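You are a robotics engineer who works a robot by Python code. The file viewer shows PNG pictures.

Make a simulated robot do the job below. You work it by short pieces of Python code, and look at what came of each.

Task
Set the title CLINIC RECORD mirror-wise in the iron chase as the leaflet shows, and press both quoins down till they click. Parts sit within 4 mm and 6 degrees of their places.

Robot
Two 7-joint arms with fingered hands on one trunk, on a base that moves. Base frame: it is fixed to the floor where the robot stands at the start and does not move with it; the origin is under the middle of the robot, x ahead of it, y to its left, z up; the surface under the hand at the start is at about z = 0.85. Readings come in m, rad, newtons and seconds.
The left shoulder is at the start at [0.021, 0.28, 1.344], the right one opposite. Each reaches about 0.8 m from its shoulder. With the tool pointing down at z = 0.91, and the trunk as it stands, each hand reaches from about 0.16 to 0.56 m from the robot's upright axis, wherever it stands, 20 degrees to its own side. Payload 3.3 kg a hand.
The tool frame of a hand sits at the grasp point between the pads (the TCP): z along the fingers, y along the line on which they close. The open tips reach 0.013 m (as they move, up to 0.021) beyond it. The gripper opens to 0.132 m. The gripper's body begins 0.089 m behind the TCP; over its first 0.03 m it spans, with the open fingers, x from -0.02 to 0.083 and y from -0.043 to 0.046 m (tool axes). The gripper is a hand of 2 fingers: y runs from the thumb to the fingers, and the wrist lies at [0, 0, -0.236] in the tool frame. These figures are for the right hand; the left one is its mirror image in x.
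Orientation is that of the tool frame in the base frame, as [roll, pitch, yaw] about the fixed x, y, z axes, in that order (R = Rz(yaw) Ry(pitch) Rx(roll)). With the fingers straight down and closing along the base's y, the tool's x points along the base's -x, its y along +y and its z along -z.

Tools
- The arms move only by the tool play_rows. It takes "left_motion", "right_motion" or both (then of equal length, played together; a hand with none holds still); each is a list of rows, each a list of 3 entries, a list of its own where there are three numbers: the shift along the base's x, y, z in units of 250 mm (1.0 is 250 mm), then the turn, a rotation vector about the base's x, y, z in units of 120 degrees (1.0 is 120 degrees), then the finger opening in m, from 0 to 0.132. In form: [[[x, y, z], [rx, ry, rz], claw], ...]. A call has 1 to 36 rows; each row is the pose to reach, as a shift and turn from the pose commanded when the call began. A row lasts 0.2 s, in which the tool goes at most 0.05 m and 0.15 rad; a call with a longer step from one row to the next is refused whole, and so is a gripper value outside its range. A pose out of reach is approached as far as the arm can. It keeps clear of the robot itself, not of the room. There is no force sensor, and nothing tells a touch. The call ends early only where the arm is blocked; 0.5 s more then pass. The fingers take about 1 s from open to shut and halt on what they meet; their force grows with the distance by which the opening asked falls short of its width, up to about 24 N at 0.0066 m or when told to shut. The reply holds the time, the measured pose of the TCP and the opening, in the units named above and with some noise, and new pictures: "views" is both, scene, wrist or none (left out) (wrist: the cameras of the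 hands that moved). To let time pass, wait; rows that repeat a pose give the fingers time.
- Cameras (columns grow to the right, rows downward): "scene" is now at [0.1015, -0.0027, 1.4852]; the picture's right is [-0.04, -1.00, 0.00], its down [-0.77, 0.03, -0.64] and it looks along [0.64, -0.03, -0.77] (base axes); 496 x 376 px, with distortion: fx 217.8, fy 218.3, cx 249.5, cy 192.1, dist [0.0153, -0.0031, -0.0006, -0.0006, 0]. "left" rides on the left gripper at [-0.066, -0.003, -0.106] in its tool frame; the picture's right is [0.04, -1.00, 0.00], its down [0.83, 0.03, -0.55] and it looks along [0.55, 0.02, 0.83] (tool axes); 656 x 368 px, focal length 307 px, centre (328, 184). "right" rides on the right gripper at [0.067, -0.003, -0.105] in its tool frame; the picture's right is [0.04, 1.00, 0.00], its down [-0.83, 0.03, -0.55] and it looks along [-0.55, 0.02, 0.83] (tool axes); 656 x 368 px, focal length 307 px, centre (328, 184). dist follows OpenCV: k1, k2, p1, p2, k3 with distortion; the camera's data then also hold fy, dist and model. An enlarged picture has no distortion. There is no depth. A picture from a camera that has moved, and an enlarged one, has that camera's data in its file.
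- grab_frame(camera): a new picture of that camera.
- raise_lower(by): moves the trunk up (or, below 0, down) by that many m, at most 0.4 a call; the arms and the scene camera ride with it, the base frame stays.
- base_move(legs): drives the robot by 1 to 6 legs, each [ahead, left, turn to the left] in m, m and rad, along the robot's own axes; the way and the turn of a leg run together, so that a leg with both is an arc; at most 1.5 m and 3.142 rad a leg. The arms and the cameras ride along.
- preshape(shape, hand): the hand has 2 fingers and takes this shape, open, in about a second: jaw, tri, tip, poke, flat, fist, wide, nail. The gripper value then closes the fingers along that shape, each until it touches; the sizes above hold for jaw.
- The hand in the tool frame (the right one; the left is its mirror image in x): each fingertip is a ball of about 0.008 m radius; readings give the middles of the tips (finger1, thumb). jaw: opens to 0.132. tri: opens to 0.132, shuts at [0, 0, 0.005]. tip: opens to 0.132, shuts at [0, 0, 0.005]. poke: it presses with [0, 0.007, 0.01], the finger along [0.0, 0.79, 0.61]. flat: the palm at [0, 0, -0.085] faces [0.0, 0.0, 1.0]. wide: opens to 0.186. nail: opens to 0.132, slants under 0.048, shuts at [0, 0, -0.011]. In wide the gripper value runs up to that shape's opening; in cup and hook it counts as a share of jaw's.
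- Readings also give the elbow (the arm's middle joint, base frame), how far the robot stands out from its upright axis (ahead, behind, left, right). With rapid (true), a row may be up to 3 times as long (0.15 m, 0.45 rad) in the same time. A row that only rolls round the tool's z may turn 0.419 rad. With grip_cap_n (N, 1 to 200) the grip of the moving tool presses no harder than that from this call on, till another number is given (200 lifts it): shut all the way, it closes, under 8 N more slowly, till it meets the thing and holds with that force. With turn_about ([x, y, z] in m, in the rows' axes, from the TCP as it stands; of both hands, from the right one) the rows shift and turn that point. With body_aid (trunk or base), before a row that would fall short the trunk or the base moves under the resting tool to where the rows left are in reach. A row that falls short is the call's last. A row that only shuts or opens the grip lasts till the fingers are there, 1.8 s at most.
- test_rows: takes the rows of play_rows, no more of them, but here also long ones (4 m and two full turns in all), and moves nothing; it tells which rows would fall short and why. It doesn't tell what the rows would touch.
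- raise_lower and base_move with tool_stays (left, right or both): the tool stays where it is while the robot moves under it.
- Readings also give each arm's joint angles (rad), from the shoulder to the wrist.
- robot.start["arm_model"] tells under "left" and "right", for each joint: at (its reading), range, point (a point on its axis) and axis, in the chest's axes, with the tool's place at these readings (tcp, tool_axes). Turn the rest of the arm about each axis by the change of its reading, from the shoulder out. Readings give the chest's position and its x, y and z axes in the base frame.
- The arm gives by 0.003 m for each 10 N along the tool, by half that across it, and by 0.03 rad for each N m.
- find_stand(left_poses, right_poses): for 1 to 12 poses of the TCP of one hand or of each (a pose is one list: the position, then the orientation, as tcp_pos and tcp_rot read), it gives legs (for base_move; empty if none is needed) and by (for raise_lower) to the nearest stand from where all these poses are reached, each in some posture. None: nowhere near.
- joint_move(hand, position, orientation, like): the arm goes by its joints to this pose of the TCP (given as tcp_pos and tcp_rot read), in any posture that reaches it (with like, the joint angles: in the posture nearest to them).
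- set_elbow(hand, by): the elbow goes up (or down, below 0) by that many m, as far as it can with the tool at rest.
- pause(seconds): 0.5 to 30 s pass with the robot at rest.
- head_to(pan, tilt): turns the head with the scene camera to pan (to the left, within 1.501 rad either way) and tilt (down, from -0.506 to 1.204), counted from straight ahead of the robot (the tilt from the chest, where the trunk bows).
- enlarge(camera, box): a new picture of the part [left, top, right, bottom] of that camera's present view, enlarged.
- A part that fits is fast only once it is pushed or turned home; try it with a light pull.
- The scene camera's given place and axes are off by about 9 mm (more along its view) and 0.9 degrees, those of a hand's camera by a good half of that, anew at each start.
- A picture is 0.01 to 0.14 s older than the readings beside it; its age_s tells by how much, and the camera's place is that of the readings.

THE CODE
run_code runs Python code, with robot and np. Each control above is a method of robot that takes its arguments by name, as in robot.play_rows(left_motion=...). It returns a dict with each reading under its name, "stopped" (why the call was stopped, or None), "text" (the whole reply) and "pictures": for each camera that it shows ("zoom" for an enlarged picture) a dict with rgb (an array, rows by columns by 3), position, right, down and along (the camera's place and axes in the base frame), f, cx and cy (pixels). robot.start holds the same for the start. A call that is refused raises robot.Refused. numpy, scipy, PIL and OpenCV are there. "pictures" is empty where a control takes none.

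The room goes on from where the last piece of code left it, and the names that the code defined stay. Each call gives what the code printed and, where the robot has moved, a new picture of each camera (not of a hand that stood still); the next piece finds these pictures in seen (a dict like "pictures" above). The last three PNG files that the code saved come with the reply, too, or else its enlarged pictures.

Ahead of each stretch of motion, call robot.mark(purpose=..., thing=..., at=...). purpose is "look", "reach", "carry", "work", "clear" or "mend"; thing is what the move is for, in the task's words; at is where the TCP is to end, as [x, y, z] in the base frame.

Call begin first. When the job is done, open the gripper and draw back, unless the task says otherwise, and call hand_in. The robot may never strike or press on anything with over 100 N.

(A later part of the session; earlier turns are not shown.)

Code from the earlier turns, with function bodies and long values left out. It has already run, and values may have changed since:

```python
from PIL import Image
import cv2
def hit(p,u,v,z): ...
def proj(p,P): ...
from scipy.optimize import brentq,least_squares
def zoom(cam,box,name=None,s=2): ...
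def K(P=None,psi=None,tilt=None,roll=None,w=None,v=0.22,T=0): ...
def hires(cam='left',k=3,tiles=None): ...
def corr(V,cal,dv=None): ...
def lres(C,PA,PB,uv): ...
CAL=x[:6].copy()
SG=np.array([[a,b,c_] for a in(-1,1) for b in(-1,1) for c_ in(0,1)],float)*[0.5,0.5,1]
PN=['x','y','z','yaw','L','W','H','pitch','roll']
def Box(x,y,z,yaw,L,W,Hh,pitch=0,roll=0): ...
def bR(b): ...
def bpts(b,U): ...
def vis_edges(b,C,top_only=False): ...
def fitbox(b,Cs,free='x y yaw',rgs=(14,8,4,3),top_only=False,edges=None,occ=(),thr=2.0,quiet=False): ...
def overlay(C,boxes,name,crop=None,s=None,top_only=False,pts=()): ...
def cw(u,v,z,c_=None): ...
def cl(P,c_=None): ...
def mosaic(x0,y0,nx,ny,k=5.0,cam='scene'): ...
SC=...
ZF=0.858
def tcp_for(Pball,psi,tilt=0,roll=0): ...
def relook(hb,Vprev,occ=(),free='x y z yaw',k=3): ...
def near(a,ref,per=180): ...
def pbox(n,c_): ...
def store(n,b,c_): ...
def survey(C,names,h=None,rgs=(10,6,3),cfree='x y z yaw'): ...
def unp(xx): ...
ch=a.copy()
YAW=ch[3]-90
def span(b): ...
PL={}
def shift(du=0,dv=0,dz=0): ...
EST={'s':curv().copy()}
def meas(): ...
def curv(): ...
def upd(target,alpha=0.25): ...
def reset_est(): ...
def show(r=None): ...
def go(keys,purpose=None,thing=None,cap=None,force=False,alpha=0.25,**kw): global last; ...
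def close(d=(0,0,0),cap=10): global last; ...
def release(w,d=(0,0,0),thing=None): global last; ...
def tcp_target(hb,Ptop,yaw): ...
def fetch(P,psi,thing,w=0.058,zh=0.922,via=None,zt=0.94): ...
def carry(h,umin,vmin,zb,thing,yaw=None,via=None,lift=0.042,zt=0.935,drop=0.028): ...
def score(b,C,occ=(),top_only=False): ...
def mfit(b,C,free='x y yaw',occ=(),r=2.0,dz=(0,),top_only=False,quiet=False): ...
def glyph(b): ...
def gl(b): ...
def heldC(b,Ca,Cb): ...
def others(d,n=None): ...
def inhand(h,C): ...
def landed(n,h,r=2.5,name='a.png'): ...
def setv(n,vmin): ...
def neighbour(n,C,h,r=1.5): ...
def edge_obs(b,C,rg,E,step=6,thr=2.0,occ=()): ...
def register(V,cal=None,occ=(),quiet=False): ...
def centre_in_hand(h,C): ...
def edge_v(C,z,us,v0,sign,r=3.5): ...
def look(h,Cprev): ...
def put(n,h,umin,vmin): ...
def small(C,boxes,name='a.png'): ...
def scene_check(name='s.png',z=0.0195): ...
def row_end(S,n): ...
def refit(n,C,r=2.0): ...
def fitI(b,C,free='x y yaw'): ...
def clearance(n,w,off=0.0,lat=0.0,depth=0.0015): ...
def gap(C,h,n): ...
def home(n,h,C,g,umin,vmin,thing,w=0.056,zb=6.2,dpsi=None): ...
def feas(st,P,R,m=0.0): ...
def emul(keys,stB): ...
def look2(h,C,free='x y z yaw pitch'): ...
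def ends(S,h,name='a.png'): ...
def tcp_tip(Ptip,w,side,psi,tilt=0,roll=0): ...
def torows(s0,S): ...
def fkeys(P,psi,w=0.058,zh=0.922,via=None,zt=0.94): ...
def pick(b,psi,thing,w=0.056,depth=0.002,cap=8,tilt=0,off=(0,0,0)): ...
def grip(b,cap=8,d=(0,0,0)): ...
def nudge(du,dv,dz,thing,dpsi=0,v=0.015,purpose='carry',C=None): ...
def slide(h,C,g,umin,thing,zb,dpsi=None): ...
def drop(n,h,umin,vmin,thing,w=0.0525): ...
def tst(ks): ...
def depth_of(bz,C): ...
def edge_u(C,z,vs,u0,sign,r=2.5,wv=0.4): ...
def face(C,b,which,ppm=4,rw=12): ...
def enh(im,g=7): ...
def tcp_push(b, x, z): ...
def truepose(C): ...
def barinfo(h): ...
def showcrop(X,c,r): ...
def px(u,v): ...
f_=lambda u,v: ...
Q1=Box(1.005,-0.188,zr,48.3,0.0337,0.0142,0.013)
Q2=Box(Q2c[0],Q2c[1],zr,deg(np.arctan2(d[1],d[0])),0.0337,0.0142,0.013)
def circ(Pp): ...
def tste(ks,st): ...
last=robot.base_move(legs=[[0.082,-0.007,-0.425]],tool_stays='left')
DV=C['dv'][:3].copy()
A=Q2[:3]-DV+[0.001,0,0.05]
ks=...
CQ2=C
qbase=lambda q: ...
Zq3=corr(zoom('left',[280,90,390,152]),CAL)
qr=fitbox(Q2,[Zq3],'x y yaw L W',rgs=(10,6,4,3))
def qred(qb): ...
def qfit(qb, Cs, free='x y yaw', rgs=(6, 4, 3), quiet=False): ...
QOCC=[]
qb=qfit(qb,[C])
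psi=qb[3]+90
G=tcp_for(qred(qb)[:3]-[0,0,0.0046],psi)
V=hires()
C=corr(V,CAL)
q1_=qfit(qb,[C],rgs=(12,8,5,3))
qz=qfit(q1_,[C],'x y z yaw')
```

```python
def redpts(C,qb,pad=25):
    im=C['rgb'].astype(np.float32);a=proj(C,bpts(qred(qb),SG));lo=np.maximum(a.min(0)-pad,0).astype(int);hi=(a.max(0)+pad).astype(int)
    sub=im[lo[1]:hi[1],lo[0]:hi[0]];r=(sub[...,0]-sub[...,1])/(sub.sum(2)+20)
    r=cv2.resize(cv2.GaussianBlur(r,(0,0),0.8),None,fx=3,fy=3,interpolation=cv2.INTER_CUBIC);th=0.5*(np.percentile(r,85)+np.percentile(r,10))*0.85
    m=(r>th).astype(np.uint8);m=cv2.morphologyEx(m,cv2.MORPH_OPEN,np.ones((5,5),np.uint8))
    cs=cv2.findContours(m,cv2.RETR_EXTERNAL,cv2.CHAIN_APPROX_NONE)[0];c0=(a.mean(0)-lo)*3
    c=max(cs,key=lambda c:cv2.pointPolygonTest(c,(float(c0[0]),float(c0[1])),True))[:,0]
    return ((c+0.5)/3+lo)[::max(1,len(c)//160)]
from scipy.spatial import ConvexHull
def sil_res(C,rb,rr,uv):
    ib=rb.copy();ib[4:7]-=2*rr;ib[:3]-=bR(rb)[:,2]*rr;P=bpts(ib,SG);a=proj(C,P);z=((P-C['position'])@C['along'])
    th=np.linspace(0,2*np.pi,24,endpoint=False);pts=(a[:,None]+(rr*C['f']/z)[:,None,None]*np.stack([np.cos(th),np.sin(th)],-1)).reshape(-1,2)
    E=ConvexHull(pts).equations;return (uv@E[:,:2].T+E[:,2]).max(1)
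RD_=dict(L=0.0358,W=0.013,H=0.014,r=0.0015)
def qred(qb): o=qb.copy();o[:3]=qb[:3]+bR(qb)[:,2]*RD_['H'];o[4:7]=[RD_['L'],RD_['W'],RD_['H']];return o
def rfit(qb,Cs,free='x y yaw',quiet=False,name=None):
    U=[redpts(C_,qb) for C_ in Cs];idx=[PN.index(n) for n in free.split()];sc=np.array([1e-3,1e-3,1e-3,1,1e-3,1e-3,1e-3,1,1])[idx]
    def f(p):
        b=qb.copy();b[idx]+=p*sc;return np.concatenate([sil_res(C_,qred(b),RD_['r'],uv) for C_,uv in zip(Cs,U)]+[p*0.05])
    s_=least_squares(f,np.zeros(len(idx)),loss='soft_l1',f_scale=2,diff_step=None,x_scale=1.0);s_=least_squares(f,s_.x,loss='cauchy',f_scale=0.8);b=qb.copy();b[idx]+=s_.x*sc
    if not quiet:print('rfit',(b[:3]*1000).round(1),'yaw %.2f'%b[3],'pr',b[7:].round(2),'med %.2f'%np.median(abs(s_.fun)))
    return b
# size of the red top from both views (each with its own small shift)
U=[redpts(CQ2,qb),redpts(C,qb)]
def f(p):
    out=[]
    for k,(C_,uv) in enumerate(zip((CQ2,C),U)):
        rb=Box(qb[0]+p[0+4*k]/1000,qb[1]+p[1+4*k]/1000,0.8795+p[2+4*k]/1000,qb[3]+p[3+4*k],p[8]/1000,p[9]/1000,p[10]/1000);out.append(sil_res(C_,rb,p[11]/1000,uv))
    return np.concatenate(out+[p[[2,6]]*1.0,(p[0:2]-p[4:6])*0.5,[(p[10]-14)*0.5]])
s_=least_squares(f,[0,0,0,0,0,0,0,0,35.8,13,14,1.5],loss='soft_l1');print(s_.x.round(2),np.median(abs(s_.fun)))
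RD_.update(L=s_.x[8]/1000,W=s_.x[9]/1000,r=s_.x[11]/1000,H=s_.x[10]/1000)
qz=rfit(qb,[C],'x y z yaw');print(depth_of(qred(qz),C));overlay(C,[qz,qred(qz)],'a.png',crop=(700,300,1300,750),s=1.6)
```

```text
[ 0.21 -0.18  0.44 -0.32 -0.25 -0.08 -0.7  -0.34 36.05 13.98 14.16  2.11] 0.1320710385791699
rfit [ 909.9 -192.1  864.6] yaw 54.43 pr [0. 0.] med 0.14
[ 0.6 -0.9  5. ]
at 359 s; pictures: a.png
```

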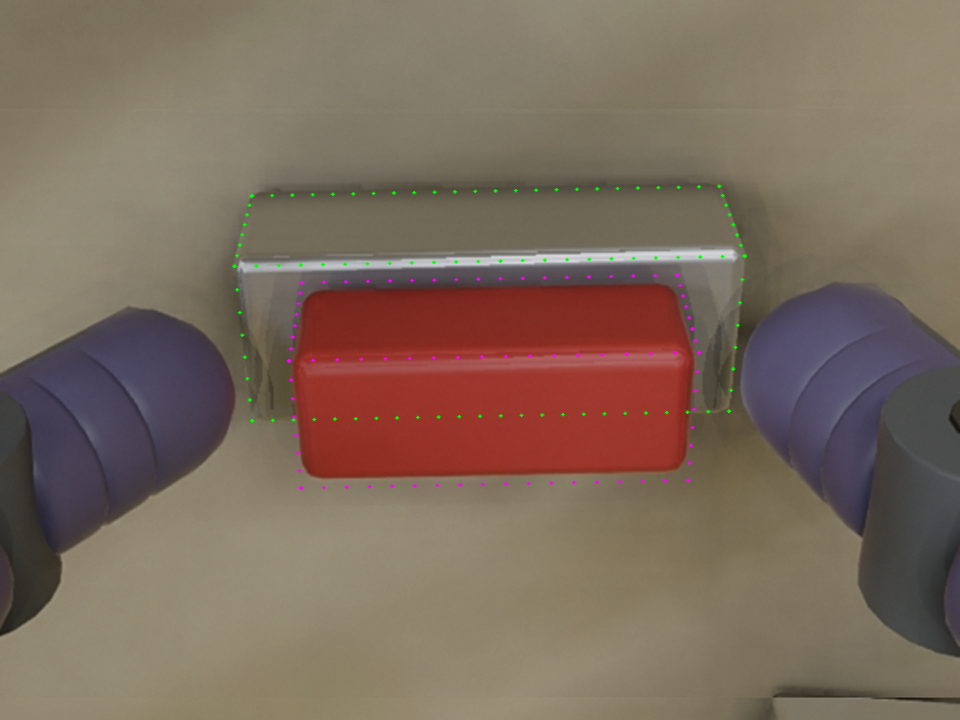

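```python
close(cap=9);V=hires();C=corr(V,CAL);h=rfit(centre_in_hand(qz,C),[C],'x y z yaw');print(depth_of(qred(h),C))
assert 0.030<last['left_width']<0.037
yaw=near(YAW,h[3]-56,180)
T,psi=tcp_target(h,cw(45.1,239.8,ZF+0.0195+h[6])-DV,yaw);s=curv();print(psi,T)
ks=[K(s[:3]+[0,0,0.02],v=0.07),K(s[:3]+[0.0,-0.008,0.07],v=0.13),K([0.865,-0.245,0.995],psi=136,v=0.17),K([0.69,-0.285,0.998],psi=114,v=0.2),K(T+[0.02,0,0.045],psi=psi+2,v=0.18),K(T+[0,0,0.018],psi=psi,v=0.09),K(T,v=0.05)]
go(ks,'carry','quoin',sig=0.15)
assert last['left_width']>0.028
V=hires();h1=heldC(h,C,corr(V,CAL));Cn=register(V,occ=[h1,qred(h1)]);h=heldC(h,C,Cn);C=Cn;print(span(h))
h=rfit(h,[C],'x y yaw');print(span(h),depth_of(qred(h),C))
overlay(C,[h,qred(h)],'a.png',crop=(600,200,1400,800),s=1.4)
```

```text
t 360.5 P [ 0.9085 -0.1916  0.8805] ang [144.74  -0.19   0.08] width 0.0333 q [ 1.25  1.25 -2.16  0.78 -0.78  0.51  0.69] stopped None
  off [-1.31  0.4   0.85]
rfit [ 909.3 -192.   866.5] yaw 53.70 pr [0. 0.] med 0.27
[ 0.2 -0.9  5.1]
89.11596654619302 [ 0.5132 -0.2887  0.907 ]
20 rows: every row is in reach
t 365.6 P [ 0.5131 -0.2886  0.9063] ang [89.34  0.31 -0.09] width 0.0325 q [ 1.47  0.78 -2.04  1.95 -1.09 -0.26  1.06] stopped None
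  off target [-0.1   0.04 -0.65] [ 0.23  0.38 -0.13]
reg [-0.3 -1.1  0.4 -0.3 -0.4  0.2] [(138, 0.5), (192, 0.19)]
u 20.1..68.8 v 231.8..250.0 bottom 19.2..19.5 dyaw 0.24
rfit [ 513.4 -288.8  892.7] yaw -1.55 pr [-0.2  -0.51] med 0.88
u 19.8..68.5 v 229.7..248.0 bottom 19.2..19.5 dyaw 0.37 [0.5 1.1 5.2]
at 366 s; pictures: scene, left, a.png
```

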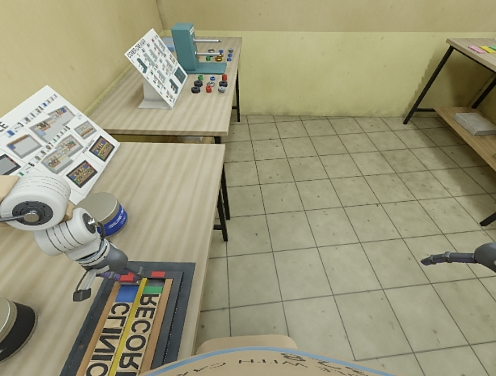

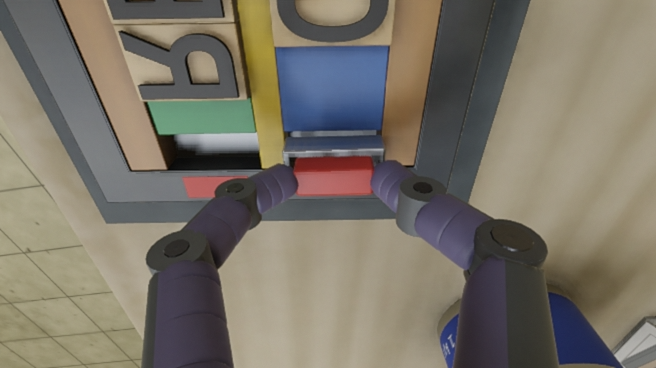

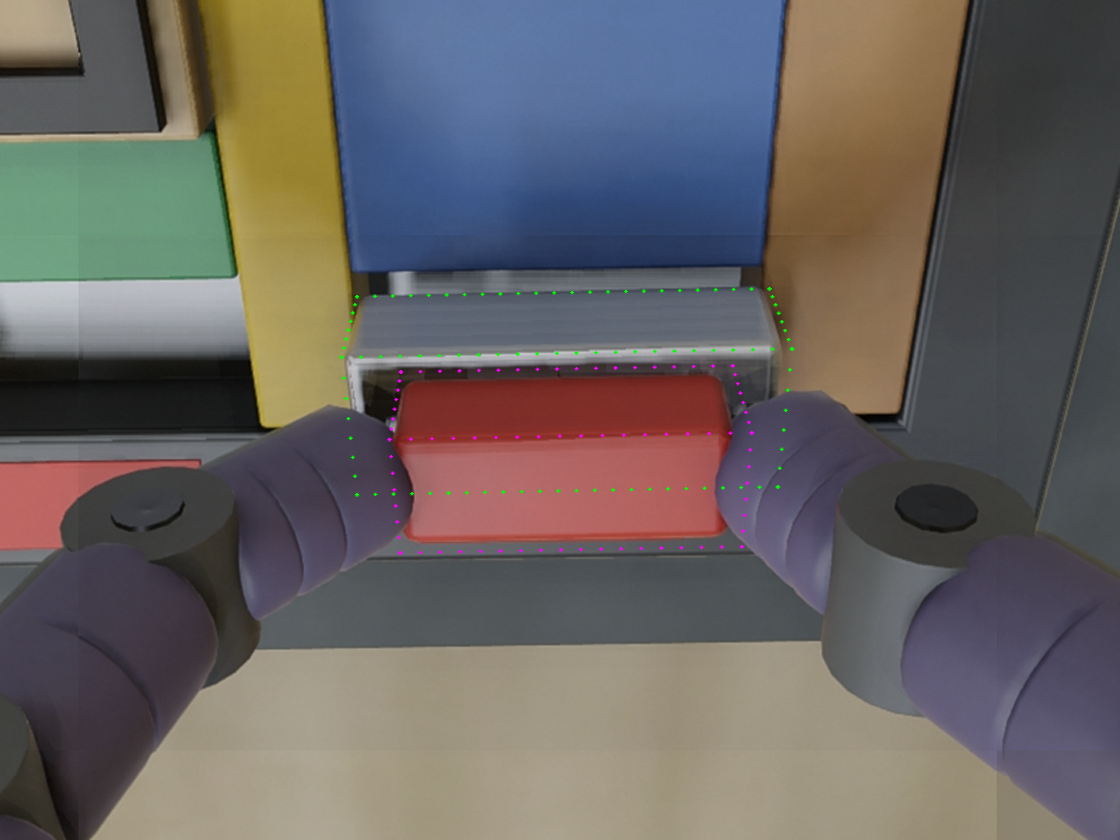

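```python
Ms=mosaic(60,240,2,2,6.0);S=register(Ms,SC,occ=[h,qred(h)])
_rp=redpts
def redpts(C,qb,pad=25):
    uv=_rp(C,qb,pad);im=cv2.GaussianBlur(C['rgb'].astype(np.float32),(0,0),0.8);c=uv.mean(0);n=(uv-c)/np.linalg.norm(uv-c,axis=1)[:,None]
    o=(uv+n*5).astype(int);col=im[o[:,1],o[:,0]];purple=(col[:,2]>col[:,1]*1.18)&(col[:,0]>col[:,1]*1.02)
    return uv[~purple]
h0_=h.copy();h0_[2]-=0.0026;h0_[:3]+=shift(0.3,1.8,0)
hz=rfit(h0_,[C],'x y z yaw');print(span(hz),depth_of(qred(hz),C))
overlay(C,[hz,qred(hz)],'a.png',crop=(600,200,1400,800),s=1.4)
a=proj(S,hz[:3])[0];overlay(S,[hz,qred(hz),ch],'s.png',crop=(max(0,a[0]-150),max(0,a[1]-100),a[0]+250,a[1]+200),s=3)
```

```text
reg [ 1.3 -0.3 -0.3 -0.7 -1.   0.5] [(122, 0.93), (155, 0.43), (1, 0.31), (19, 1.94)]
rfit [ 512.9 -289.8  891.1] yaw -1.48 pr [-0.2  -0.51] med 0.30
u 20.1..68.9 v 230.7..249.0 bottom 17.5..17.9 dyaw 0.44 [0.1 0.1 3.5]
at 366 s; pictures: a.png, s.png
```

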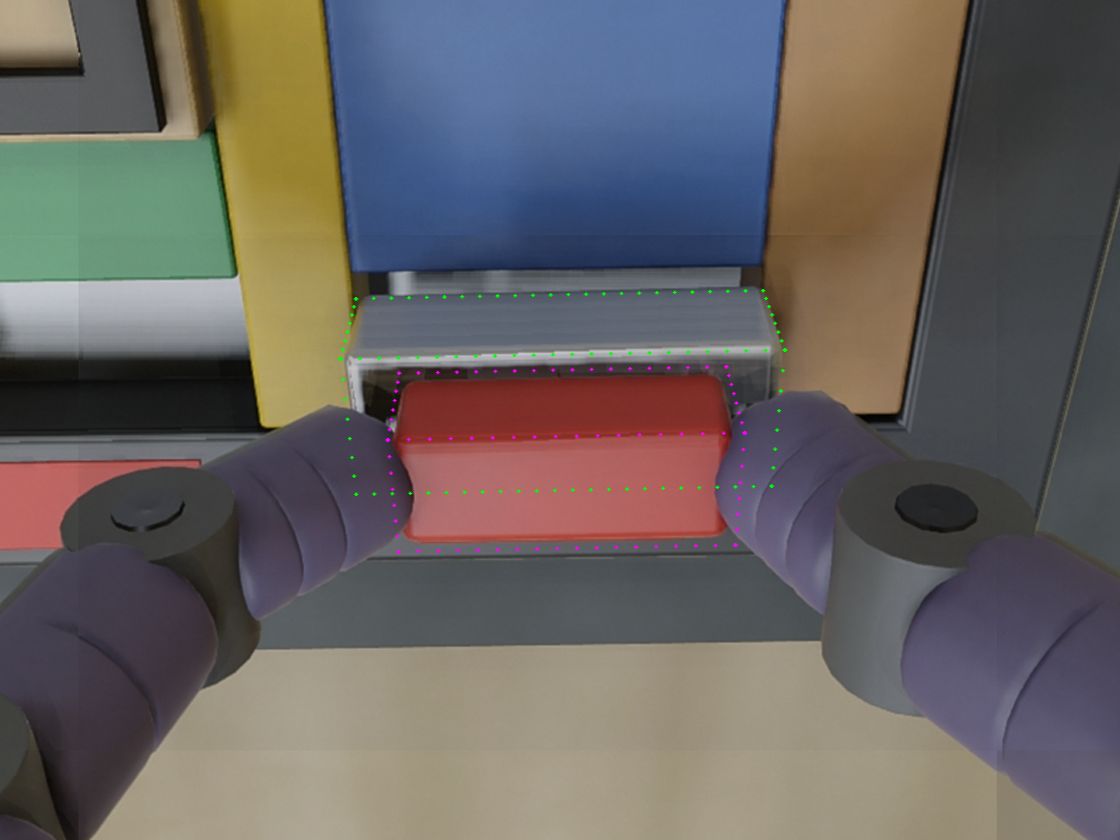

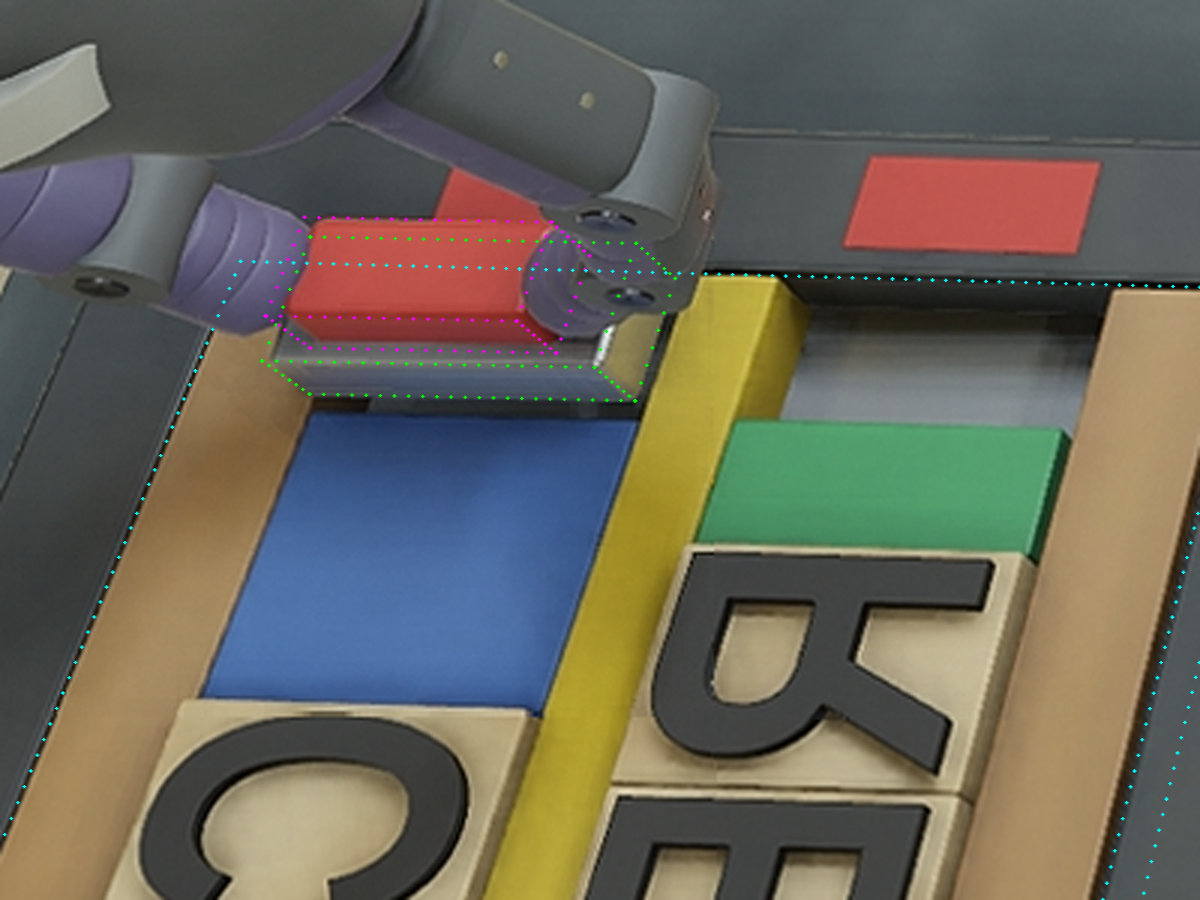

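```python
print('bar',edge_u(C,ZF+0.0154,[215,222,226],20.3,0).tolist(),'yellow',edge_u(C,ZF+0.0154,[215,222,226,238,245],70,0).tolist())
e1=np.median(edge_u(C,ZF+0.0154,[215,222,226],20.3,0)[:,0]);e2=np.median(edge_u(C,ZF+0.0154,[215,222,226],70,0)[:,0])
h=hz;du=(e1+e2)/2-cl(h[:3])[0];dv=239.7-cl(h[:3])[1];print(du,dv)
assert abs(du)<1.5 and abs(dv)<1
Pt,Rt_=truepose(C);c=curv();m=meas();P=c[:3]+0.5*(m[:3]-c[:3])*0
go([K(P+shift(du,dv,-1),psi=(c[3]+m[3])/2+YAW-h[3],v=0.01),K(P+shift(du,dv,-10),v=0.02)],'carry','quoin',sig=0.08)
V=hires();h1=heldC(h,C,corr(V,CAL));Cn=register(V,occ=[h1,qred(h1)]);h=heldC(h,C,Cn);C=Cn;print(span(h))
h=rfit(h,[C],'x y z yaw');print(span(h),depth_of(qred(h),C))
overlay(C,[h,qred(h)],'a.png',crop=(600,200,1400,800),s=1.4)
```

```text
bar [[19.9, 69.7], [19.8, 56.1], [19.8, 46.2]] yellow [[69.7, 76.2], [69.7, 75.9], [69.7, 73.7], [70.5, 16.5], [69.6, 116.3]]
0.19327915692032605 -0.12621497615822364
4 rows: every row is in reach
t 366.9 P [ 0.5129 -0.2889  0.8962] ang [88.75  0.17 -0.18] width 0.0324 q [ 1.44  0.77 -2.04  1.92 -1.06 -0.28  1.03] stopped None
  off target [-0.09 -0.42 -0.65] [-0.07  0.15 -0.19]
reg [-0.3 -0.8  0.1 -0.2  0.1  0.7] [(126, 0.26), (188, 0.14)]
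u 20.4..69.1 v 230.9..248.9 bottom 7.0..7.4 dyaw -0.12
rfit [ 516.2 -276.   906.4] yaw -2.54 pr [-0.26 -0.36] med 0.64
u 17.3..66.1 v 216.7..235.1 bottom 32.8..33.1 dyaw -0.62 [ 3.1 13.9 29.4]
at 367 s; pictures: scene, left, a.png
```

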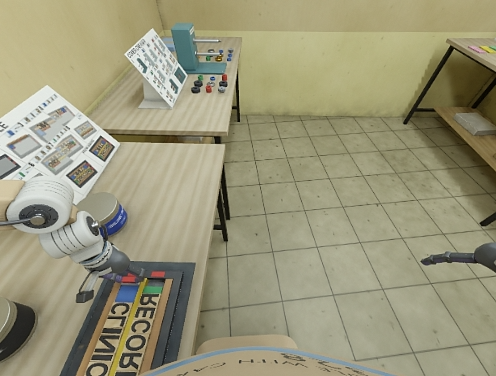

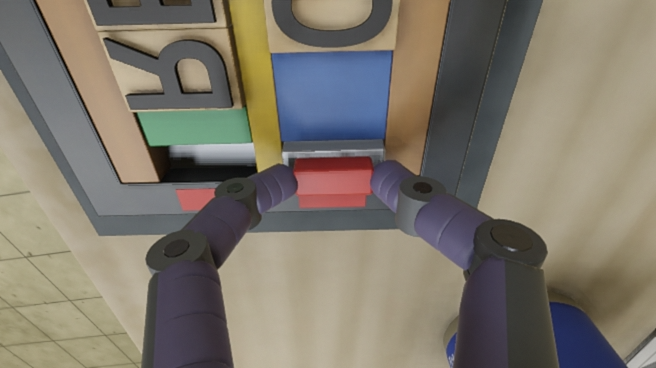

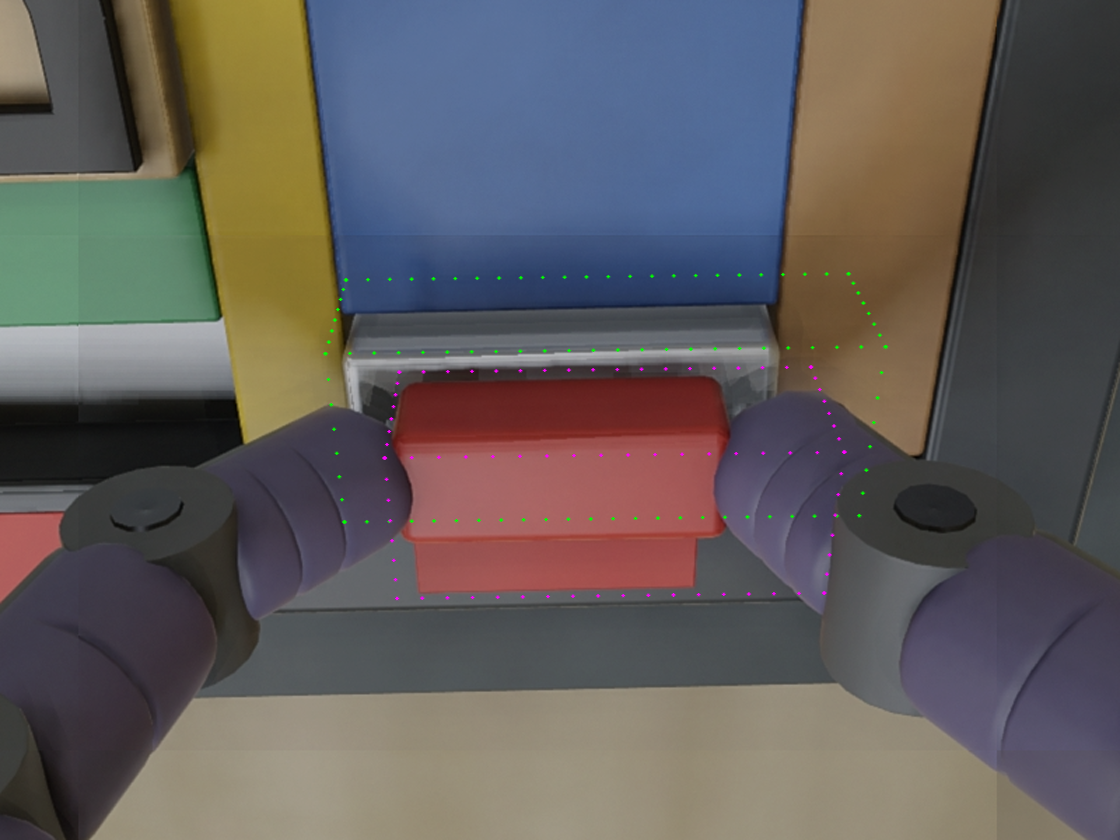

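```python
h=h1.copy();h=heldC(h1,corr(V,CAL),C);print(span(h));Vq_a=V
c=curv()
go([K(c[:3]+shift(0,0,-7.2),v=0.015)],'carry','quoin',sig=0.08)
V=hires();h1=heldC(h,C,corr(V,CAL));Cn=register(V,occ=[h1,qred(h1)]);h=heldC(h,C,Cn);C=Cn;print(span(h),last['left_fingertips'])
overlay(C,[h,qred(h)],'a.png',crop=(600,200,1400,800),s=1.4)
S=register(mosaic(60,240,2,2,6.0),SC,occ=[h,qred(h)])
a=proj(S,h[:3])[0];overlay(S,[h,qred(h)],'s.png',crop=(max(0,a[0]-110),max(0,a[1]-70),a[0]+130,a[1]+90),s=4.5)
```

```text
u 20.4..69.1 v 230.9..248.9 bottom 7.0..7.4 dyaw -0.12
4 rows: every row is in reach
t 367.9 P [ 0.512  -0.2878  0.8903] ang [88.79  0.2  -0.14] width 0.0332 q [ 1.43  0.77 -2.04  1.91 -1.05 -0.29  1.02] stopped None
  off target [-0.99  0.83  0.85] [-0.01  0.15 -0.11]
reg [ 0.1 -1.5  0.1 -0.6 -0.1  1. ] [(140, 0.55), (189, 0.15), (8, 0.25), (14, 1.37)]
u 20.9..69.6 v 230.5..248.4 bottom 1.3..1.6 dyaw -0.06 [[0.0001, 0.0228, 0.0041], [0.0003, -0.0232, 0.0045]]
reg [ 1.3 -0.3 -0.4 -0.7 -1.   0.5] [(120, 0.96), (150, 0.46), (1, 0.28), (19, 1.98)]
at 368 s; pictures: scene, left, a.png, s.png
```

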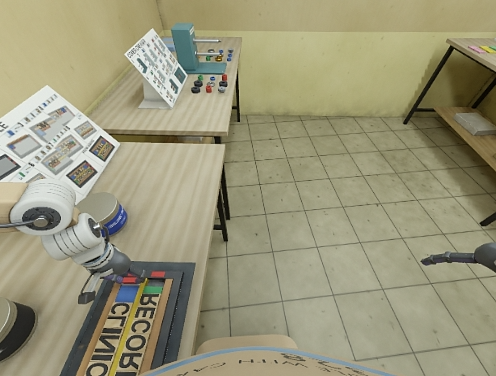

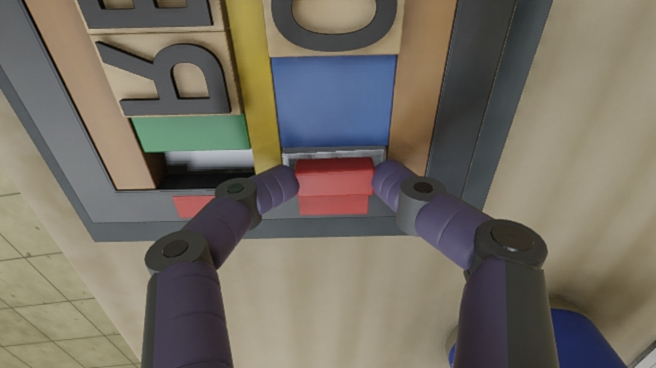

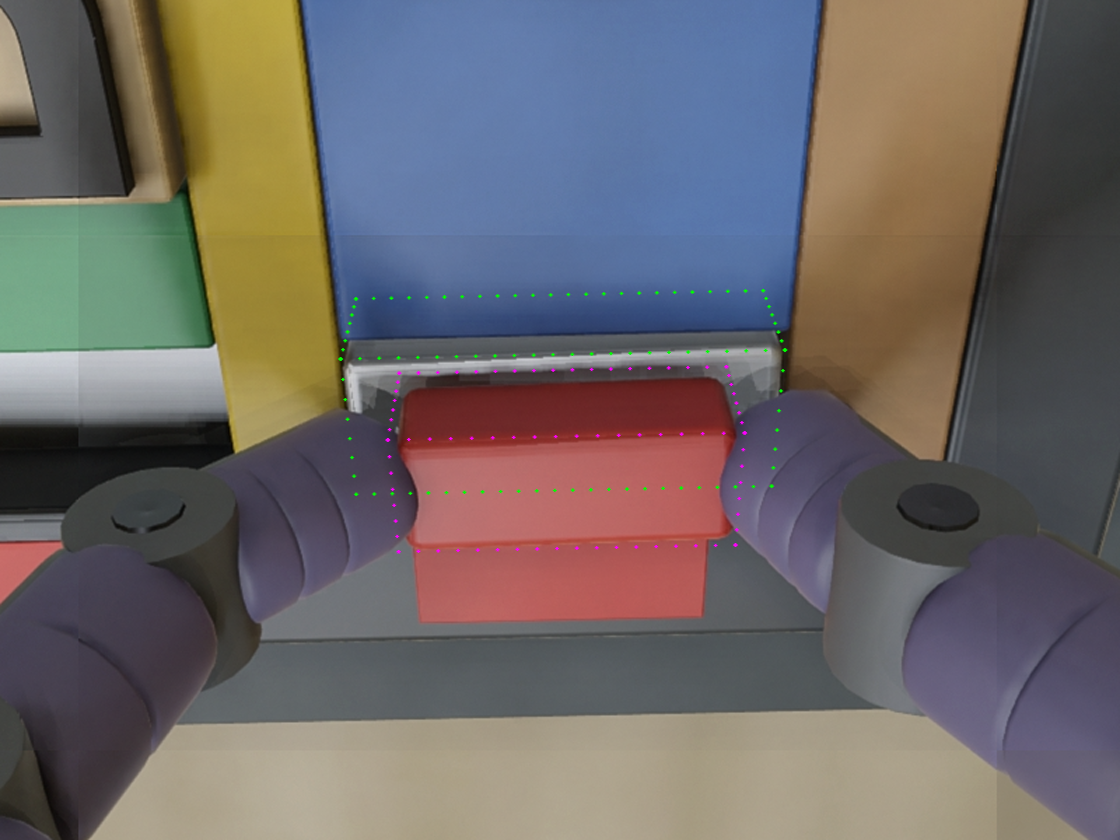

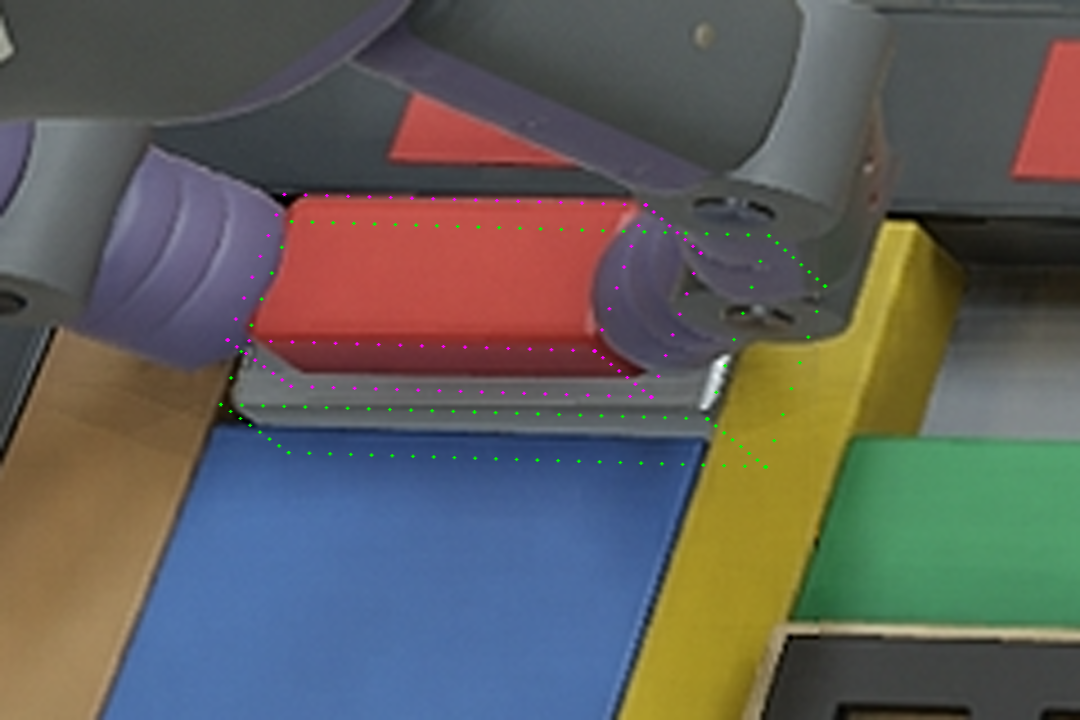

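```python
release(0.046,thing='quoin')
V=hires();C=register(V,occ=[h,qred(h)]);S=register(mosaic(60,240,2,2,6.0),SC,occ=[h,qred(h)])
overlay(C,[h,qred(h)],'a.png',crop=(600,200,1400,800),s=1.4)
a=proj(S,h[:3])[0];overlay(S,[h,qred(h)],'s.png',crop=(max(0,a[0]-110),max(0,a[1]-70),a[0]+130,a[1]+90),s=4.5)
```

```text
t 368.9 P [ 0.5123 -0.2878  0.8899] ang [88.88  0.23 -0.13] width 0.0467 q [ 1.42  0.77 -2.04  1.9  -1.05 -0.29  1.02] stopped None
reg [ 0.1 -1.3 -0.4 -0.1 -0.8  0.1] [(129, 0.42), (190, 0.21), (6, 0.26), (11, 1.53)]
reg [ 1.3 -0.3 -0.3 -0.7 -1.   0.5] [(118, 0.95), (149, 0.45), (1, 0.29), (19, 1.88)]
at 369 s; pictures: scene, left, a.png, s.png
```

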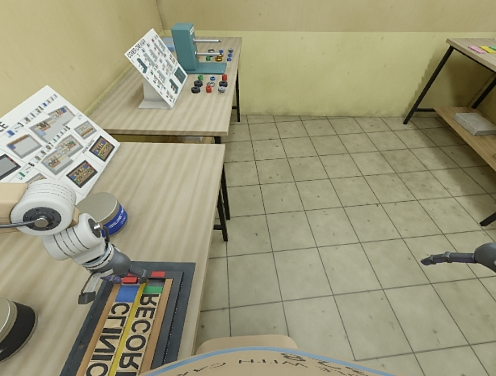

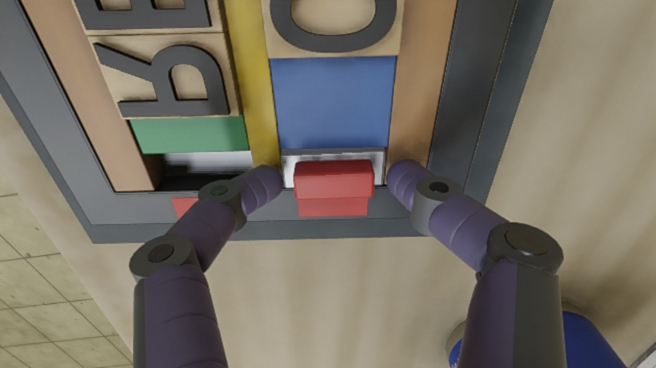

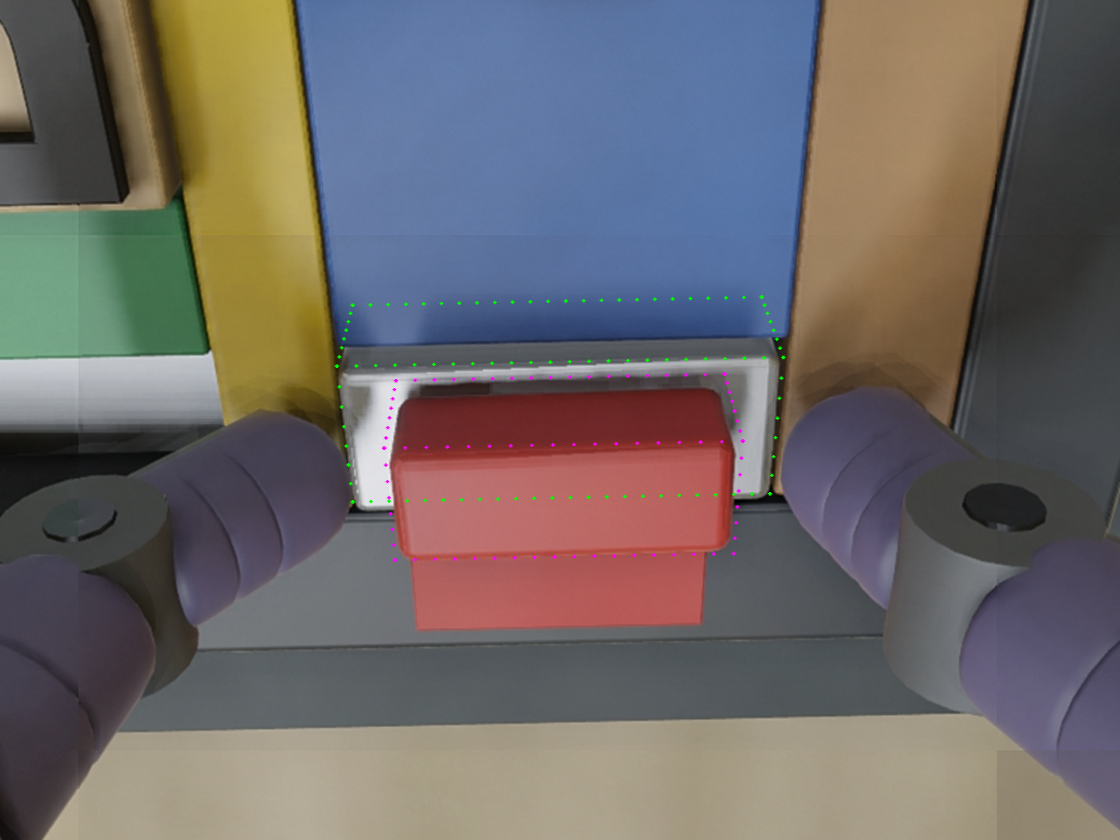

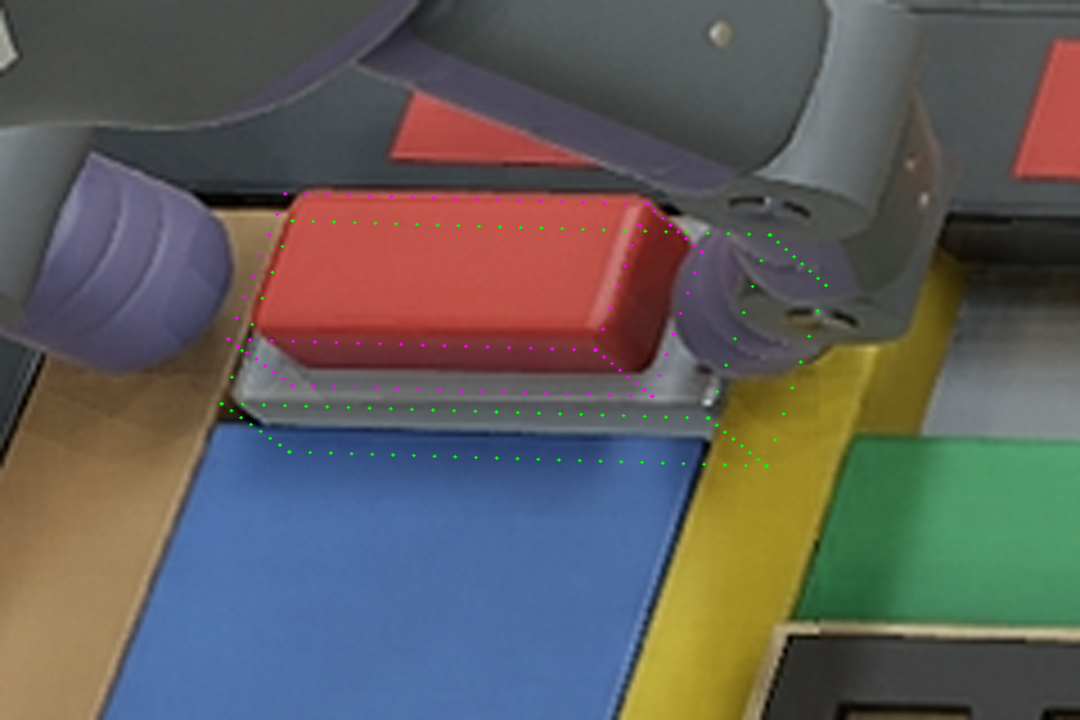

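```python
CQa,SQa=C,S
def redpts(C,qb,pad=25):
    uv=_rp(C,qb,pad);im=cv2.GaussianBlur(C['rgb'].astype(np.float32),(0,0),0.8);c=uv.mean(0);n=(uv-c)/np.linalg.norm(uv-c,axis=1)[:,None]
    o=(uv+n*5).astype(int);col=im[o[:,1],o[:,0]];purple=(col[:,2]>col[:,1]*1.18)&(col[:,0]>col[:,1]*1.02)
    uv=uv[~purple];r=sil_res(C,qred(qb),RD_['r'],uv);mm=C['f']/((qb[:3]-C['position'])@C['along'])/1000
    return uv[abs(r)<QGATE*mm]
QGATE=1.6
qa=rfit(h,[C,S],'x y z yaw');qa=rfit(qa,[C,S],'x y z yaw pitch roll');print(span(qa));PL['qa']=qa
k=1968/1300
for u,v in [(450,697),(600,633),(1100,420),(1300,337)]: print(hit(CQ2,u*k,v*k,0.8501).round(3),end=' ')
QGATE=3
qf=Box(1.005,-0.188,0.8655,48.3,0.0486,0.0178,0.0154);qf=rfit(qf,[CQ2],'x y yaw')
Image.fromarray(np.zeros((8,8,3),np.uint8)).save('a.png')
```

```text
rfit [ 512.5 -290.3  875. ] yaw -1.27 pr [-0.24 -0.42] med 0.29
rfit [ 512.5 -290.2  874.2] yaw -0.38 pr [-1.84  5.92] med 0.28
u 20.0..69.6 v 229.1..249.7 bottom -0.8..2.6 dyaw 1.55
[ 1.067 -0.457  0.85 ] [ 1.071 -0.347  0.85 ] [ 1.079 -0.097  0.85 ] [ 1.082 -0.027  0.85 ] rfit [1007.1 -187.3  865.5] yaw 47.61 pr [0. 0.] med 0.27
at 369 s; pictures: a.png
```

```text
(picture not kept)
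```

```python
s=curv();tl=-18;psi=qf[3]-90
G=tcp_for(qred(qf)[:3]-[0,0,0.005],psi,tl)
ks=[K(s[:3]+[0,0,0.014],v=0.08),K(s[:3]+[0.005,0,0.04],v=0.14),K([0.69,-0.285,0.992],psi=38,tilt=tl/2),K([0.88,-0.235,0.988],psi=-18,tilt=tl),K(G+[-0.008,0,0.07],psi=psi),K(G+[0,0,0.047],v=0.1)]
print(tst(ks+[K(G)]))
go(ks,'reach','quoin')
V=hires();C=corr(V,CAL);QGATE=5
b=rfit(qf,[C],'x y yaw');QGATE=1.6;b=rfit(b,[C],'x y yaw');bz=rfit(b,[C],'x y z yaw');print(depth_of(qred(b),C))
overlay(C,[b,qred(b)],'a.png')
S=register(mosaic(60,240,2,2,6.0),SC,occ=[qa,qred(qa)]);SQb=S
a=proj(S,qa[:3])[0];overlay(S,[],'s.png',crop=(max(0,a[0]-110),max(0,a[1]-70),a[0]+230,a[1]+110),s=3.5)
```

```text
(23, 'every row is in reach | left fingertips at the last pose, as now bent (base frame): [[1.03, -0.166, 0.874], [0.988, -0.212, 0.874]]')
22 rows: every row is in reach
t 374.4 P [ 1.0086 -0.1882  0.9269] ang [-42.51 -17.85   0.18] width 0.0468 q [ 1.42  1.45 -2.31  0.83 -0.51  0.39 -2.61] stopped None
  off target [ 2.59 -1.94  0.46] [-0.12  0.15  0.27]
rfit [1007.9 -187.8  865.5] yaw 47.67 pr [0. 0.] med 0.17
rfit [1007.9 -187.8  865.5] yaw 47.67 pr [0. 0.] med 0.17
rfit [1007.9 -187.8  865.4] yaw 47.67 pr [0. 0.] med 0.16
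[ -0.2   2.3 -42.5]
reg [ 1.4 -0.3 -0.4 -0.6 -1.   0.4] [(131, 1.2), (177, 0.46), (19, 1.79), (19, 1.79)]
at 374 s; pictures: scene, left, a.png, s.png
```

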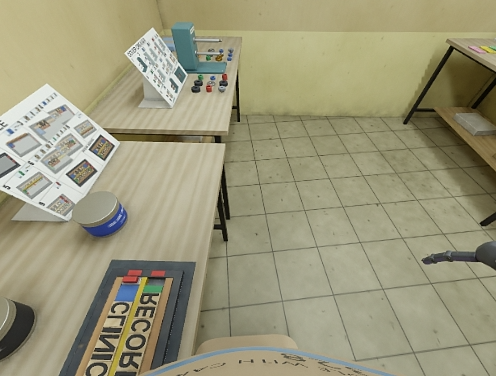

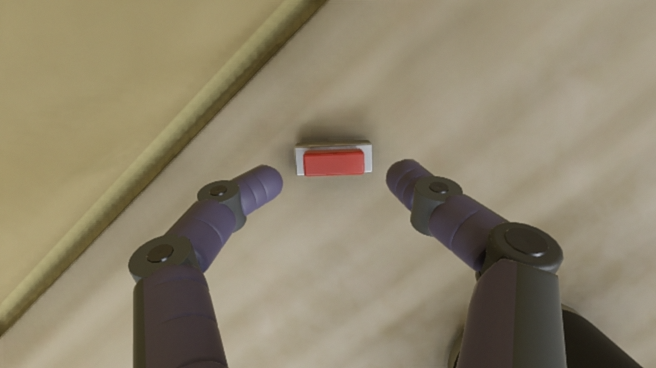

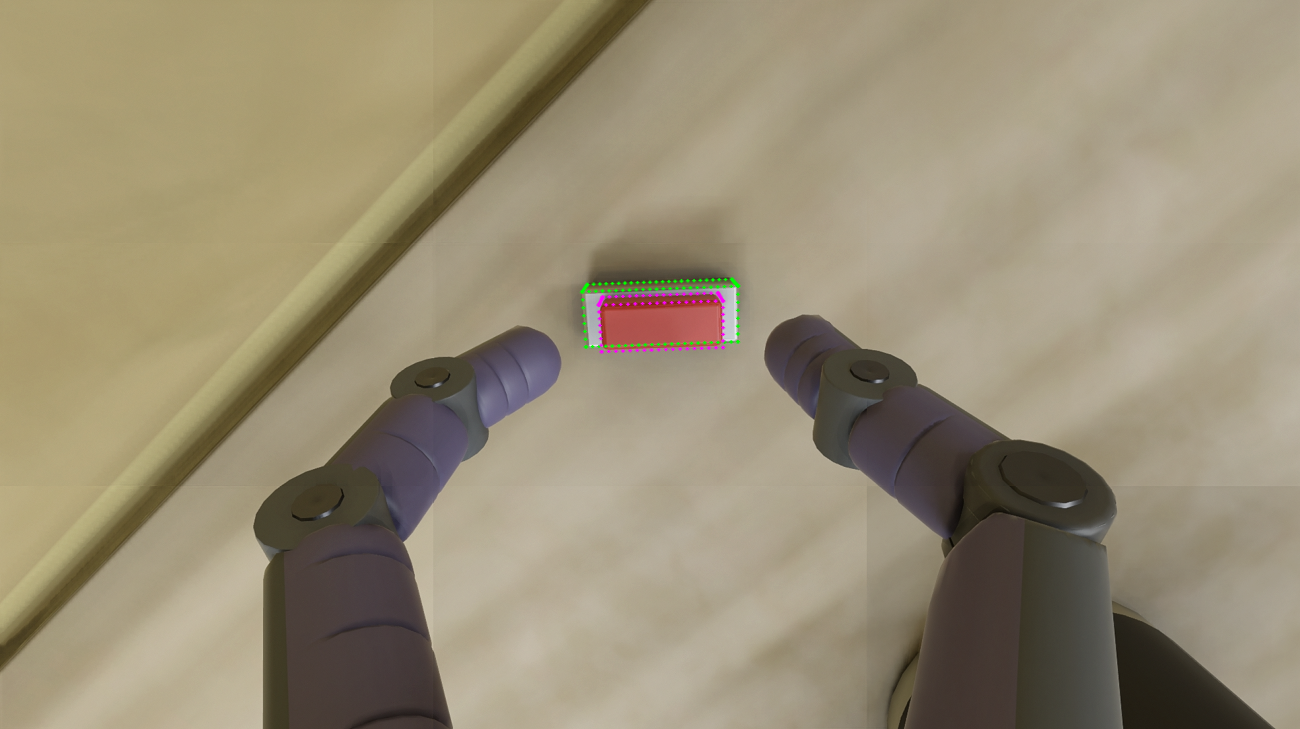

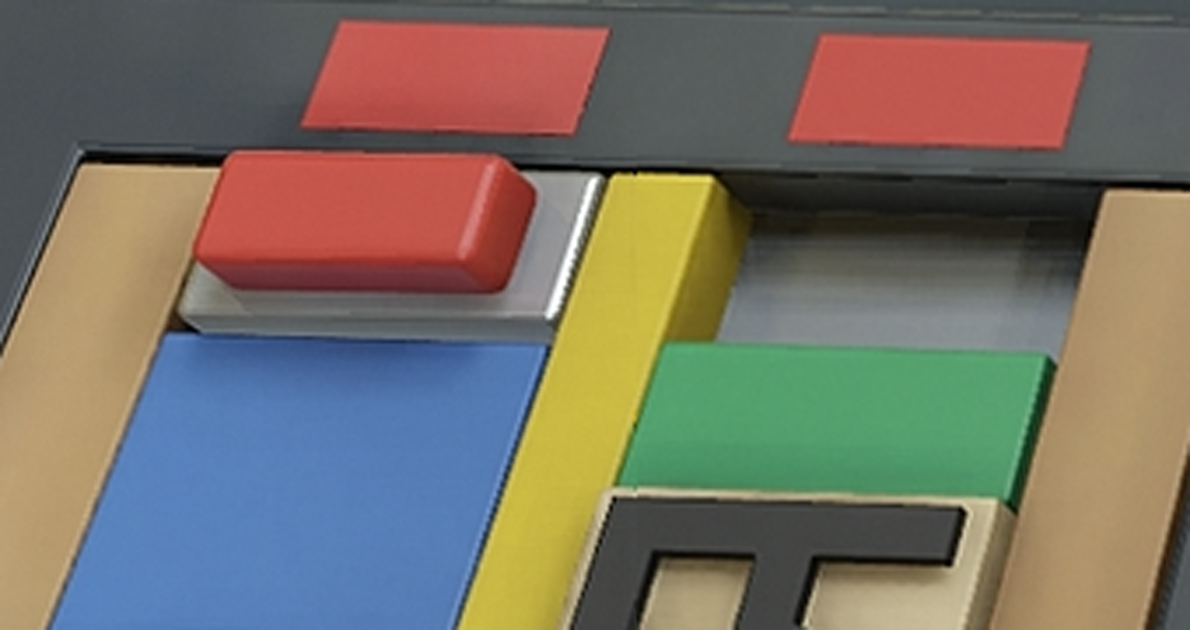

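```python
psi=b[3]-90;EST['s'][:3]=0.4*EST['s'][:3]+0.6*meas()[:3]
G=tcp_for(qred(b)[:3]-[0,0,0.005],psi,tl)
go([K(G+[0,0,0.017],psi=psi,tilt=tl,roll=0,w=0.047,v=0.09),K(G,v=0.05)],'reach','quoin')
V=hires();C=corr(V,CAL);QGATE=5;q1_=rfit(b,[C]);QGATE=1.6;qz=rfit(q1_,[C],'x y z yaw');print(depth_of(qred(q1_),C),depth_of(qred(qz),C))
overlay(C,[qz,qred(qz)],'a.png',crop=(700,300,1300,750),s=1.6)
```

```text
5 rows: every row is in reach
t 376.4 P [ 1.0057 -0.1857  0.8791] ang [-42.49 -17.83   0.22] width 0.0475 q [ 1.04  1.31 -2.27  0.68 -0.19  0.48 -2.34] stopped None
  off target [-1.08  1.06 -0.33] [-0.16  0.17  0.22]
rfit [1006.2 -186.1  865.5] yaw 47.79 pr [0. 0.] med 0.23
rfit [1006.2 -186.1  865.3] yaw 47.78 pr [0. 0.] med 0.20
[0.  0.9 5.3] [0.  1.  5.1]
at 376 s; pictures: scene, left, a.png
```

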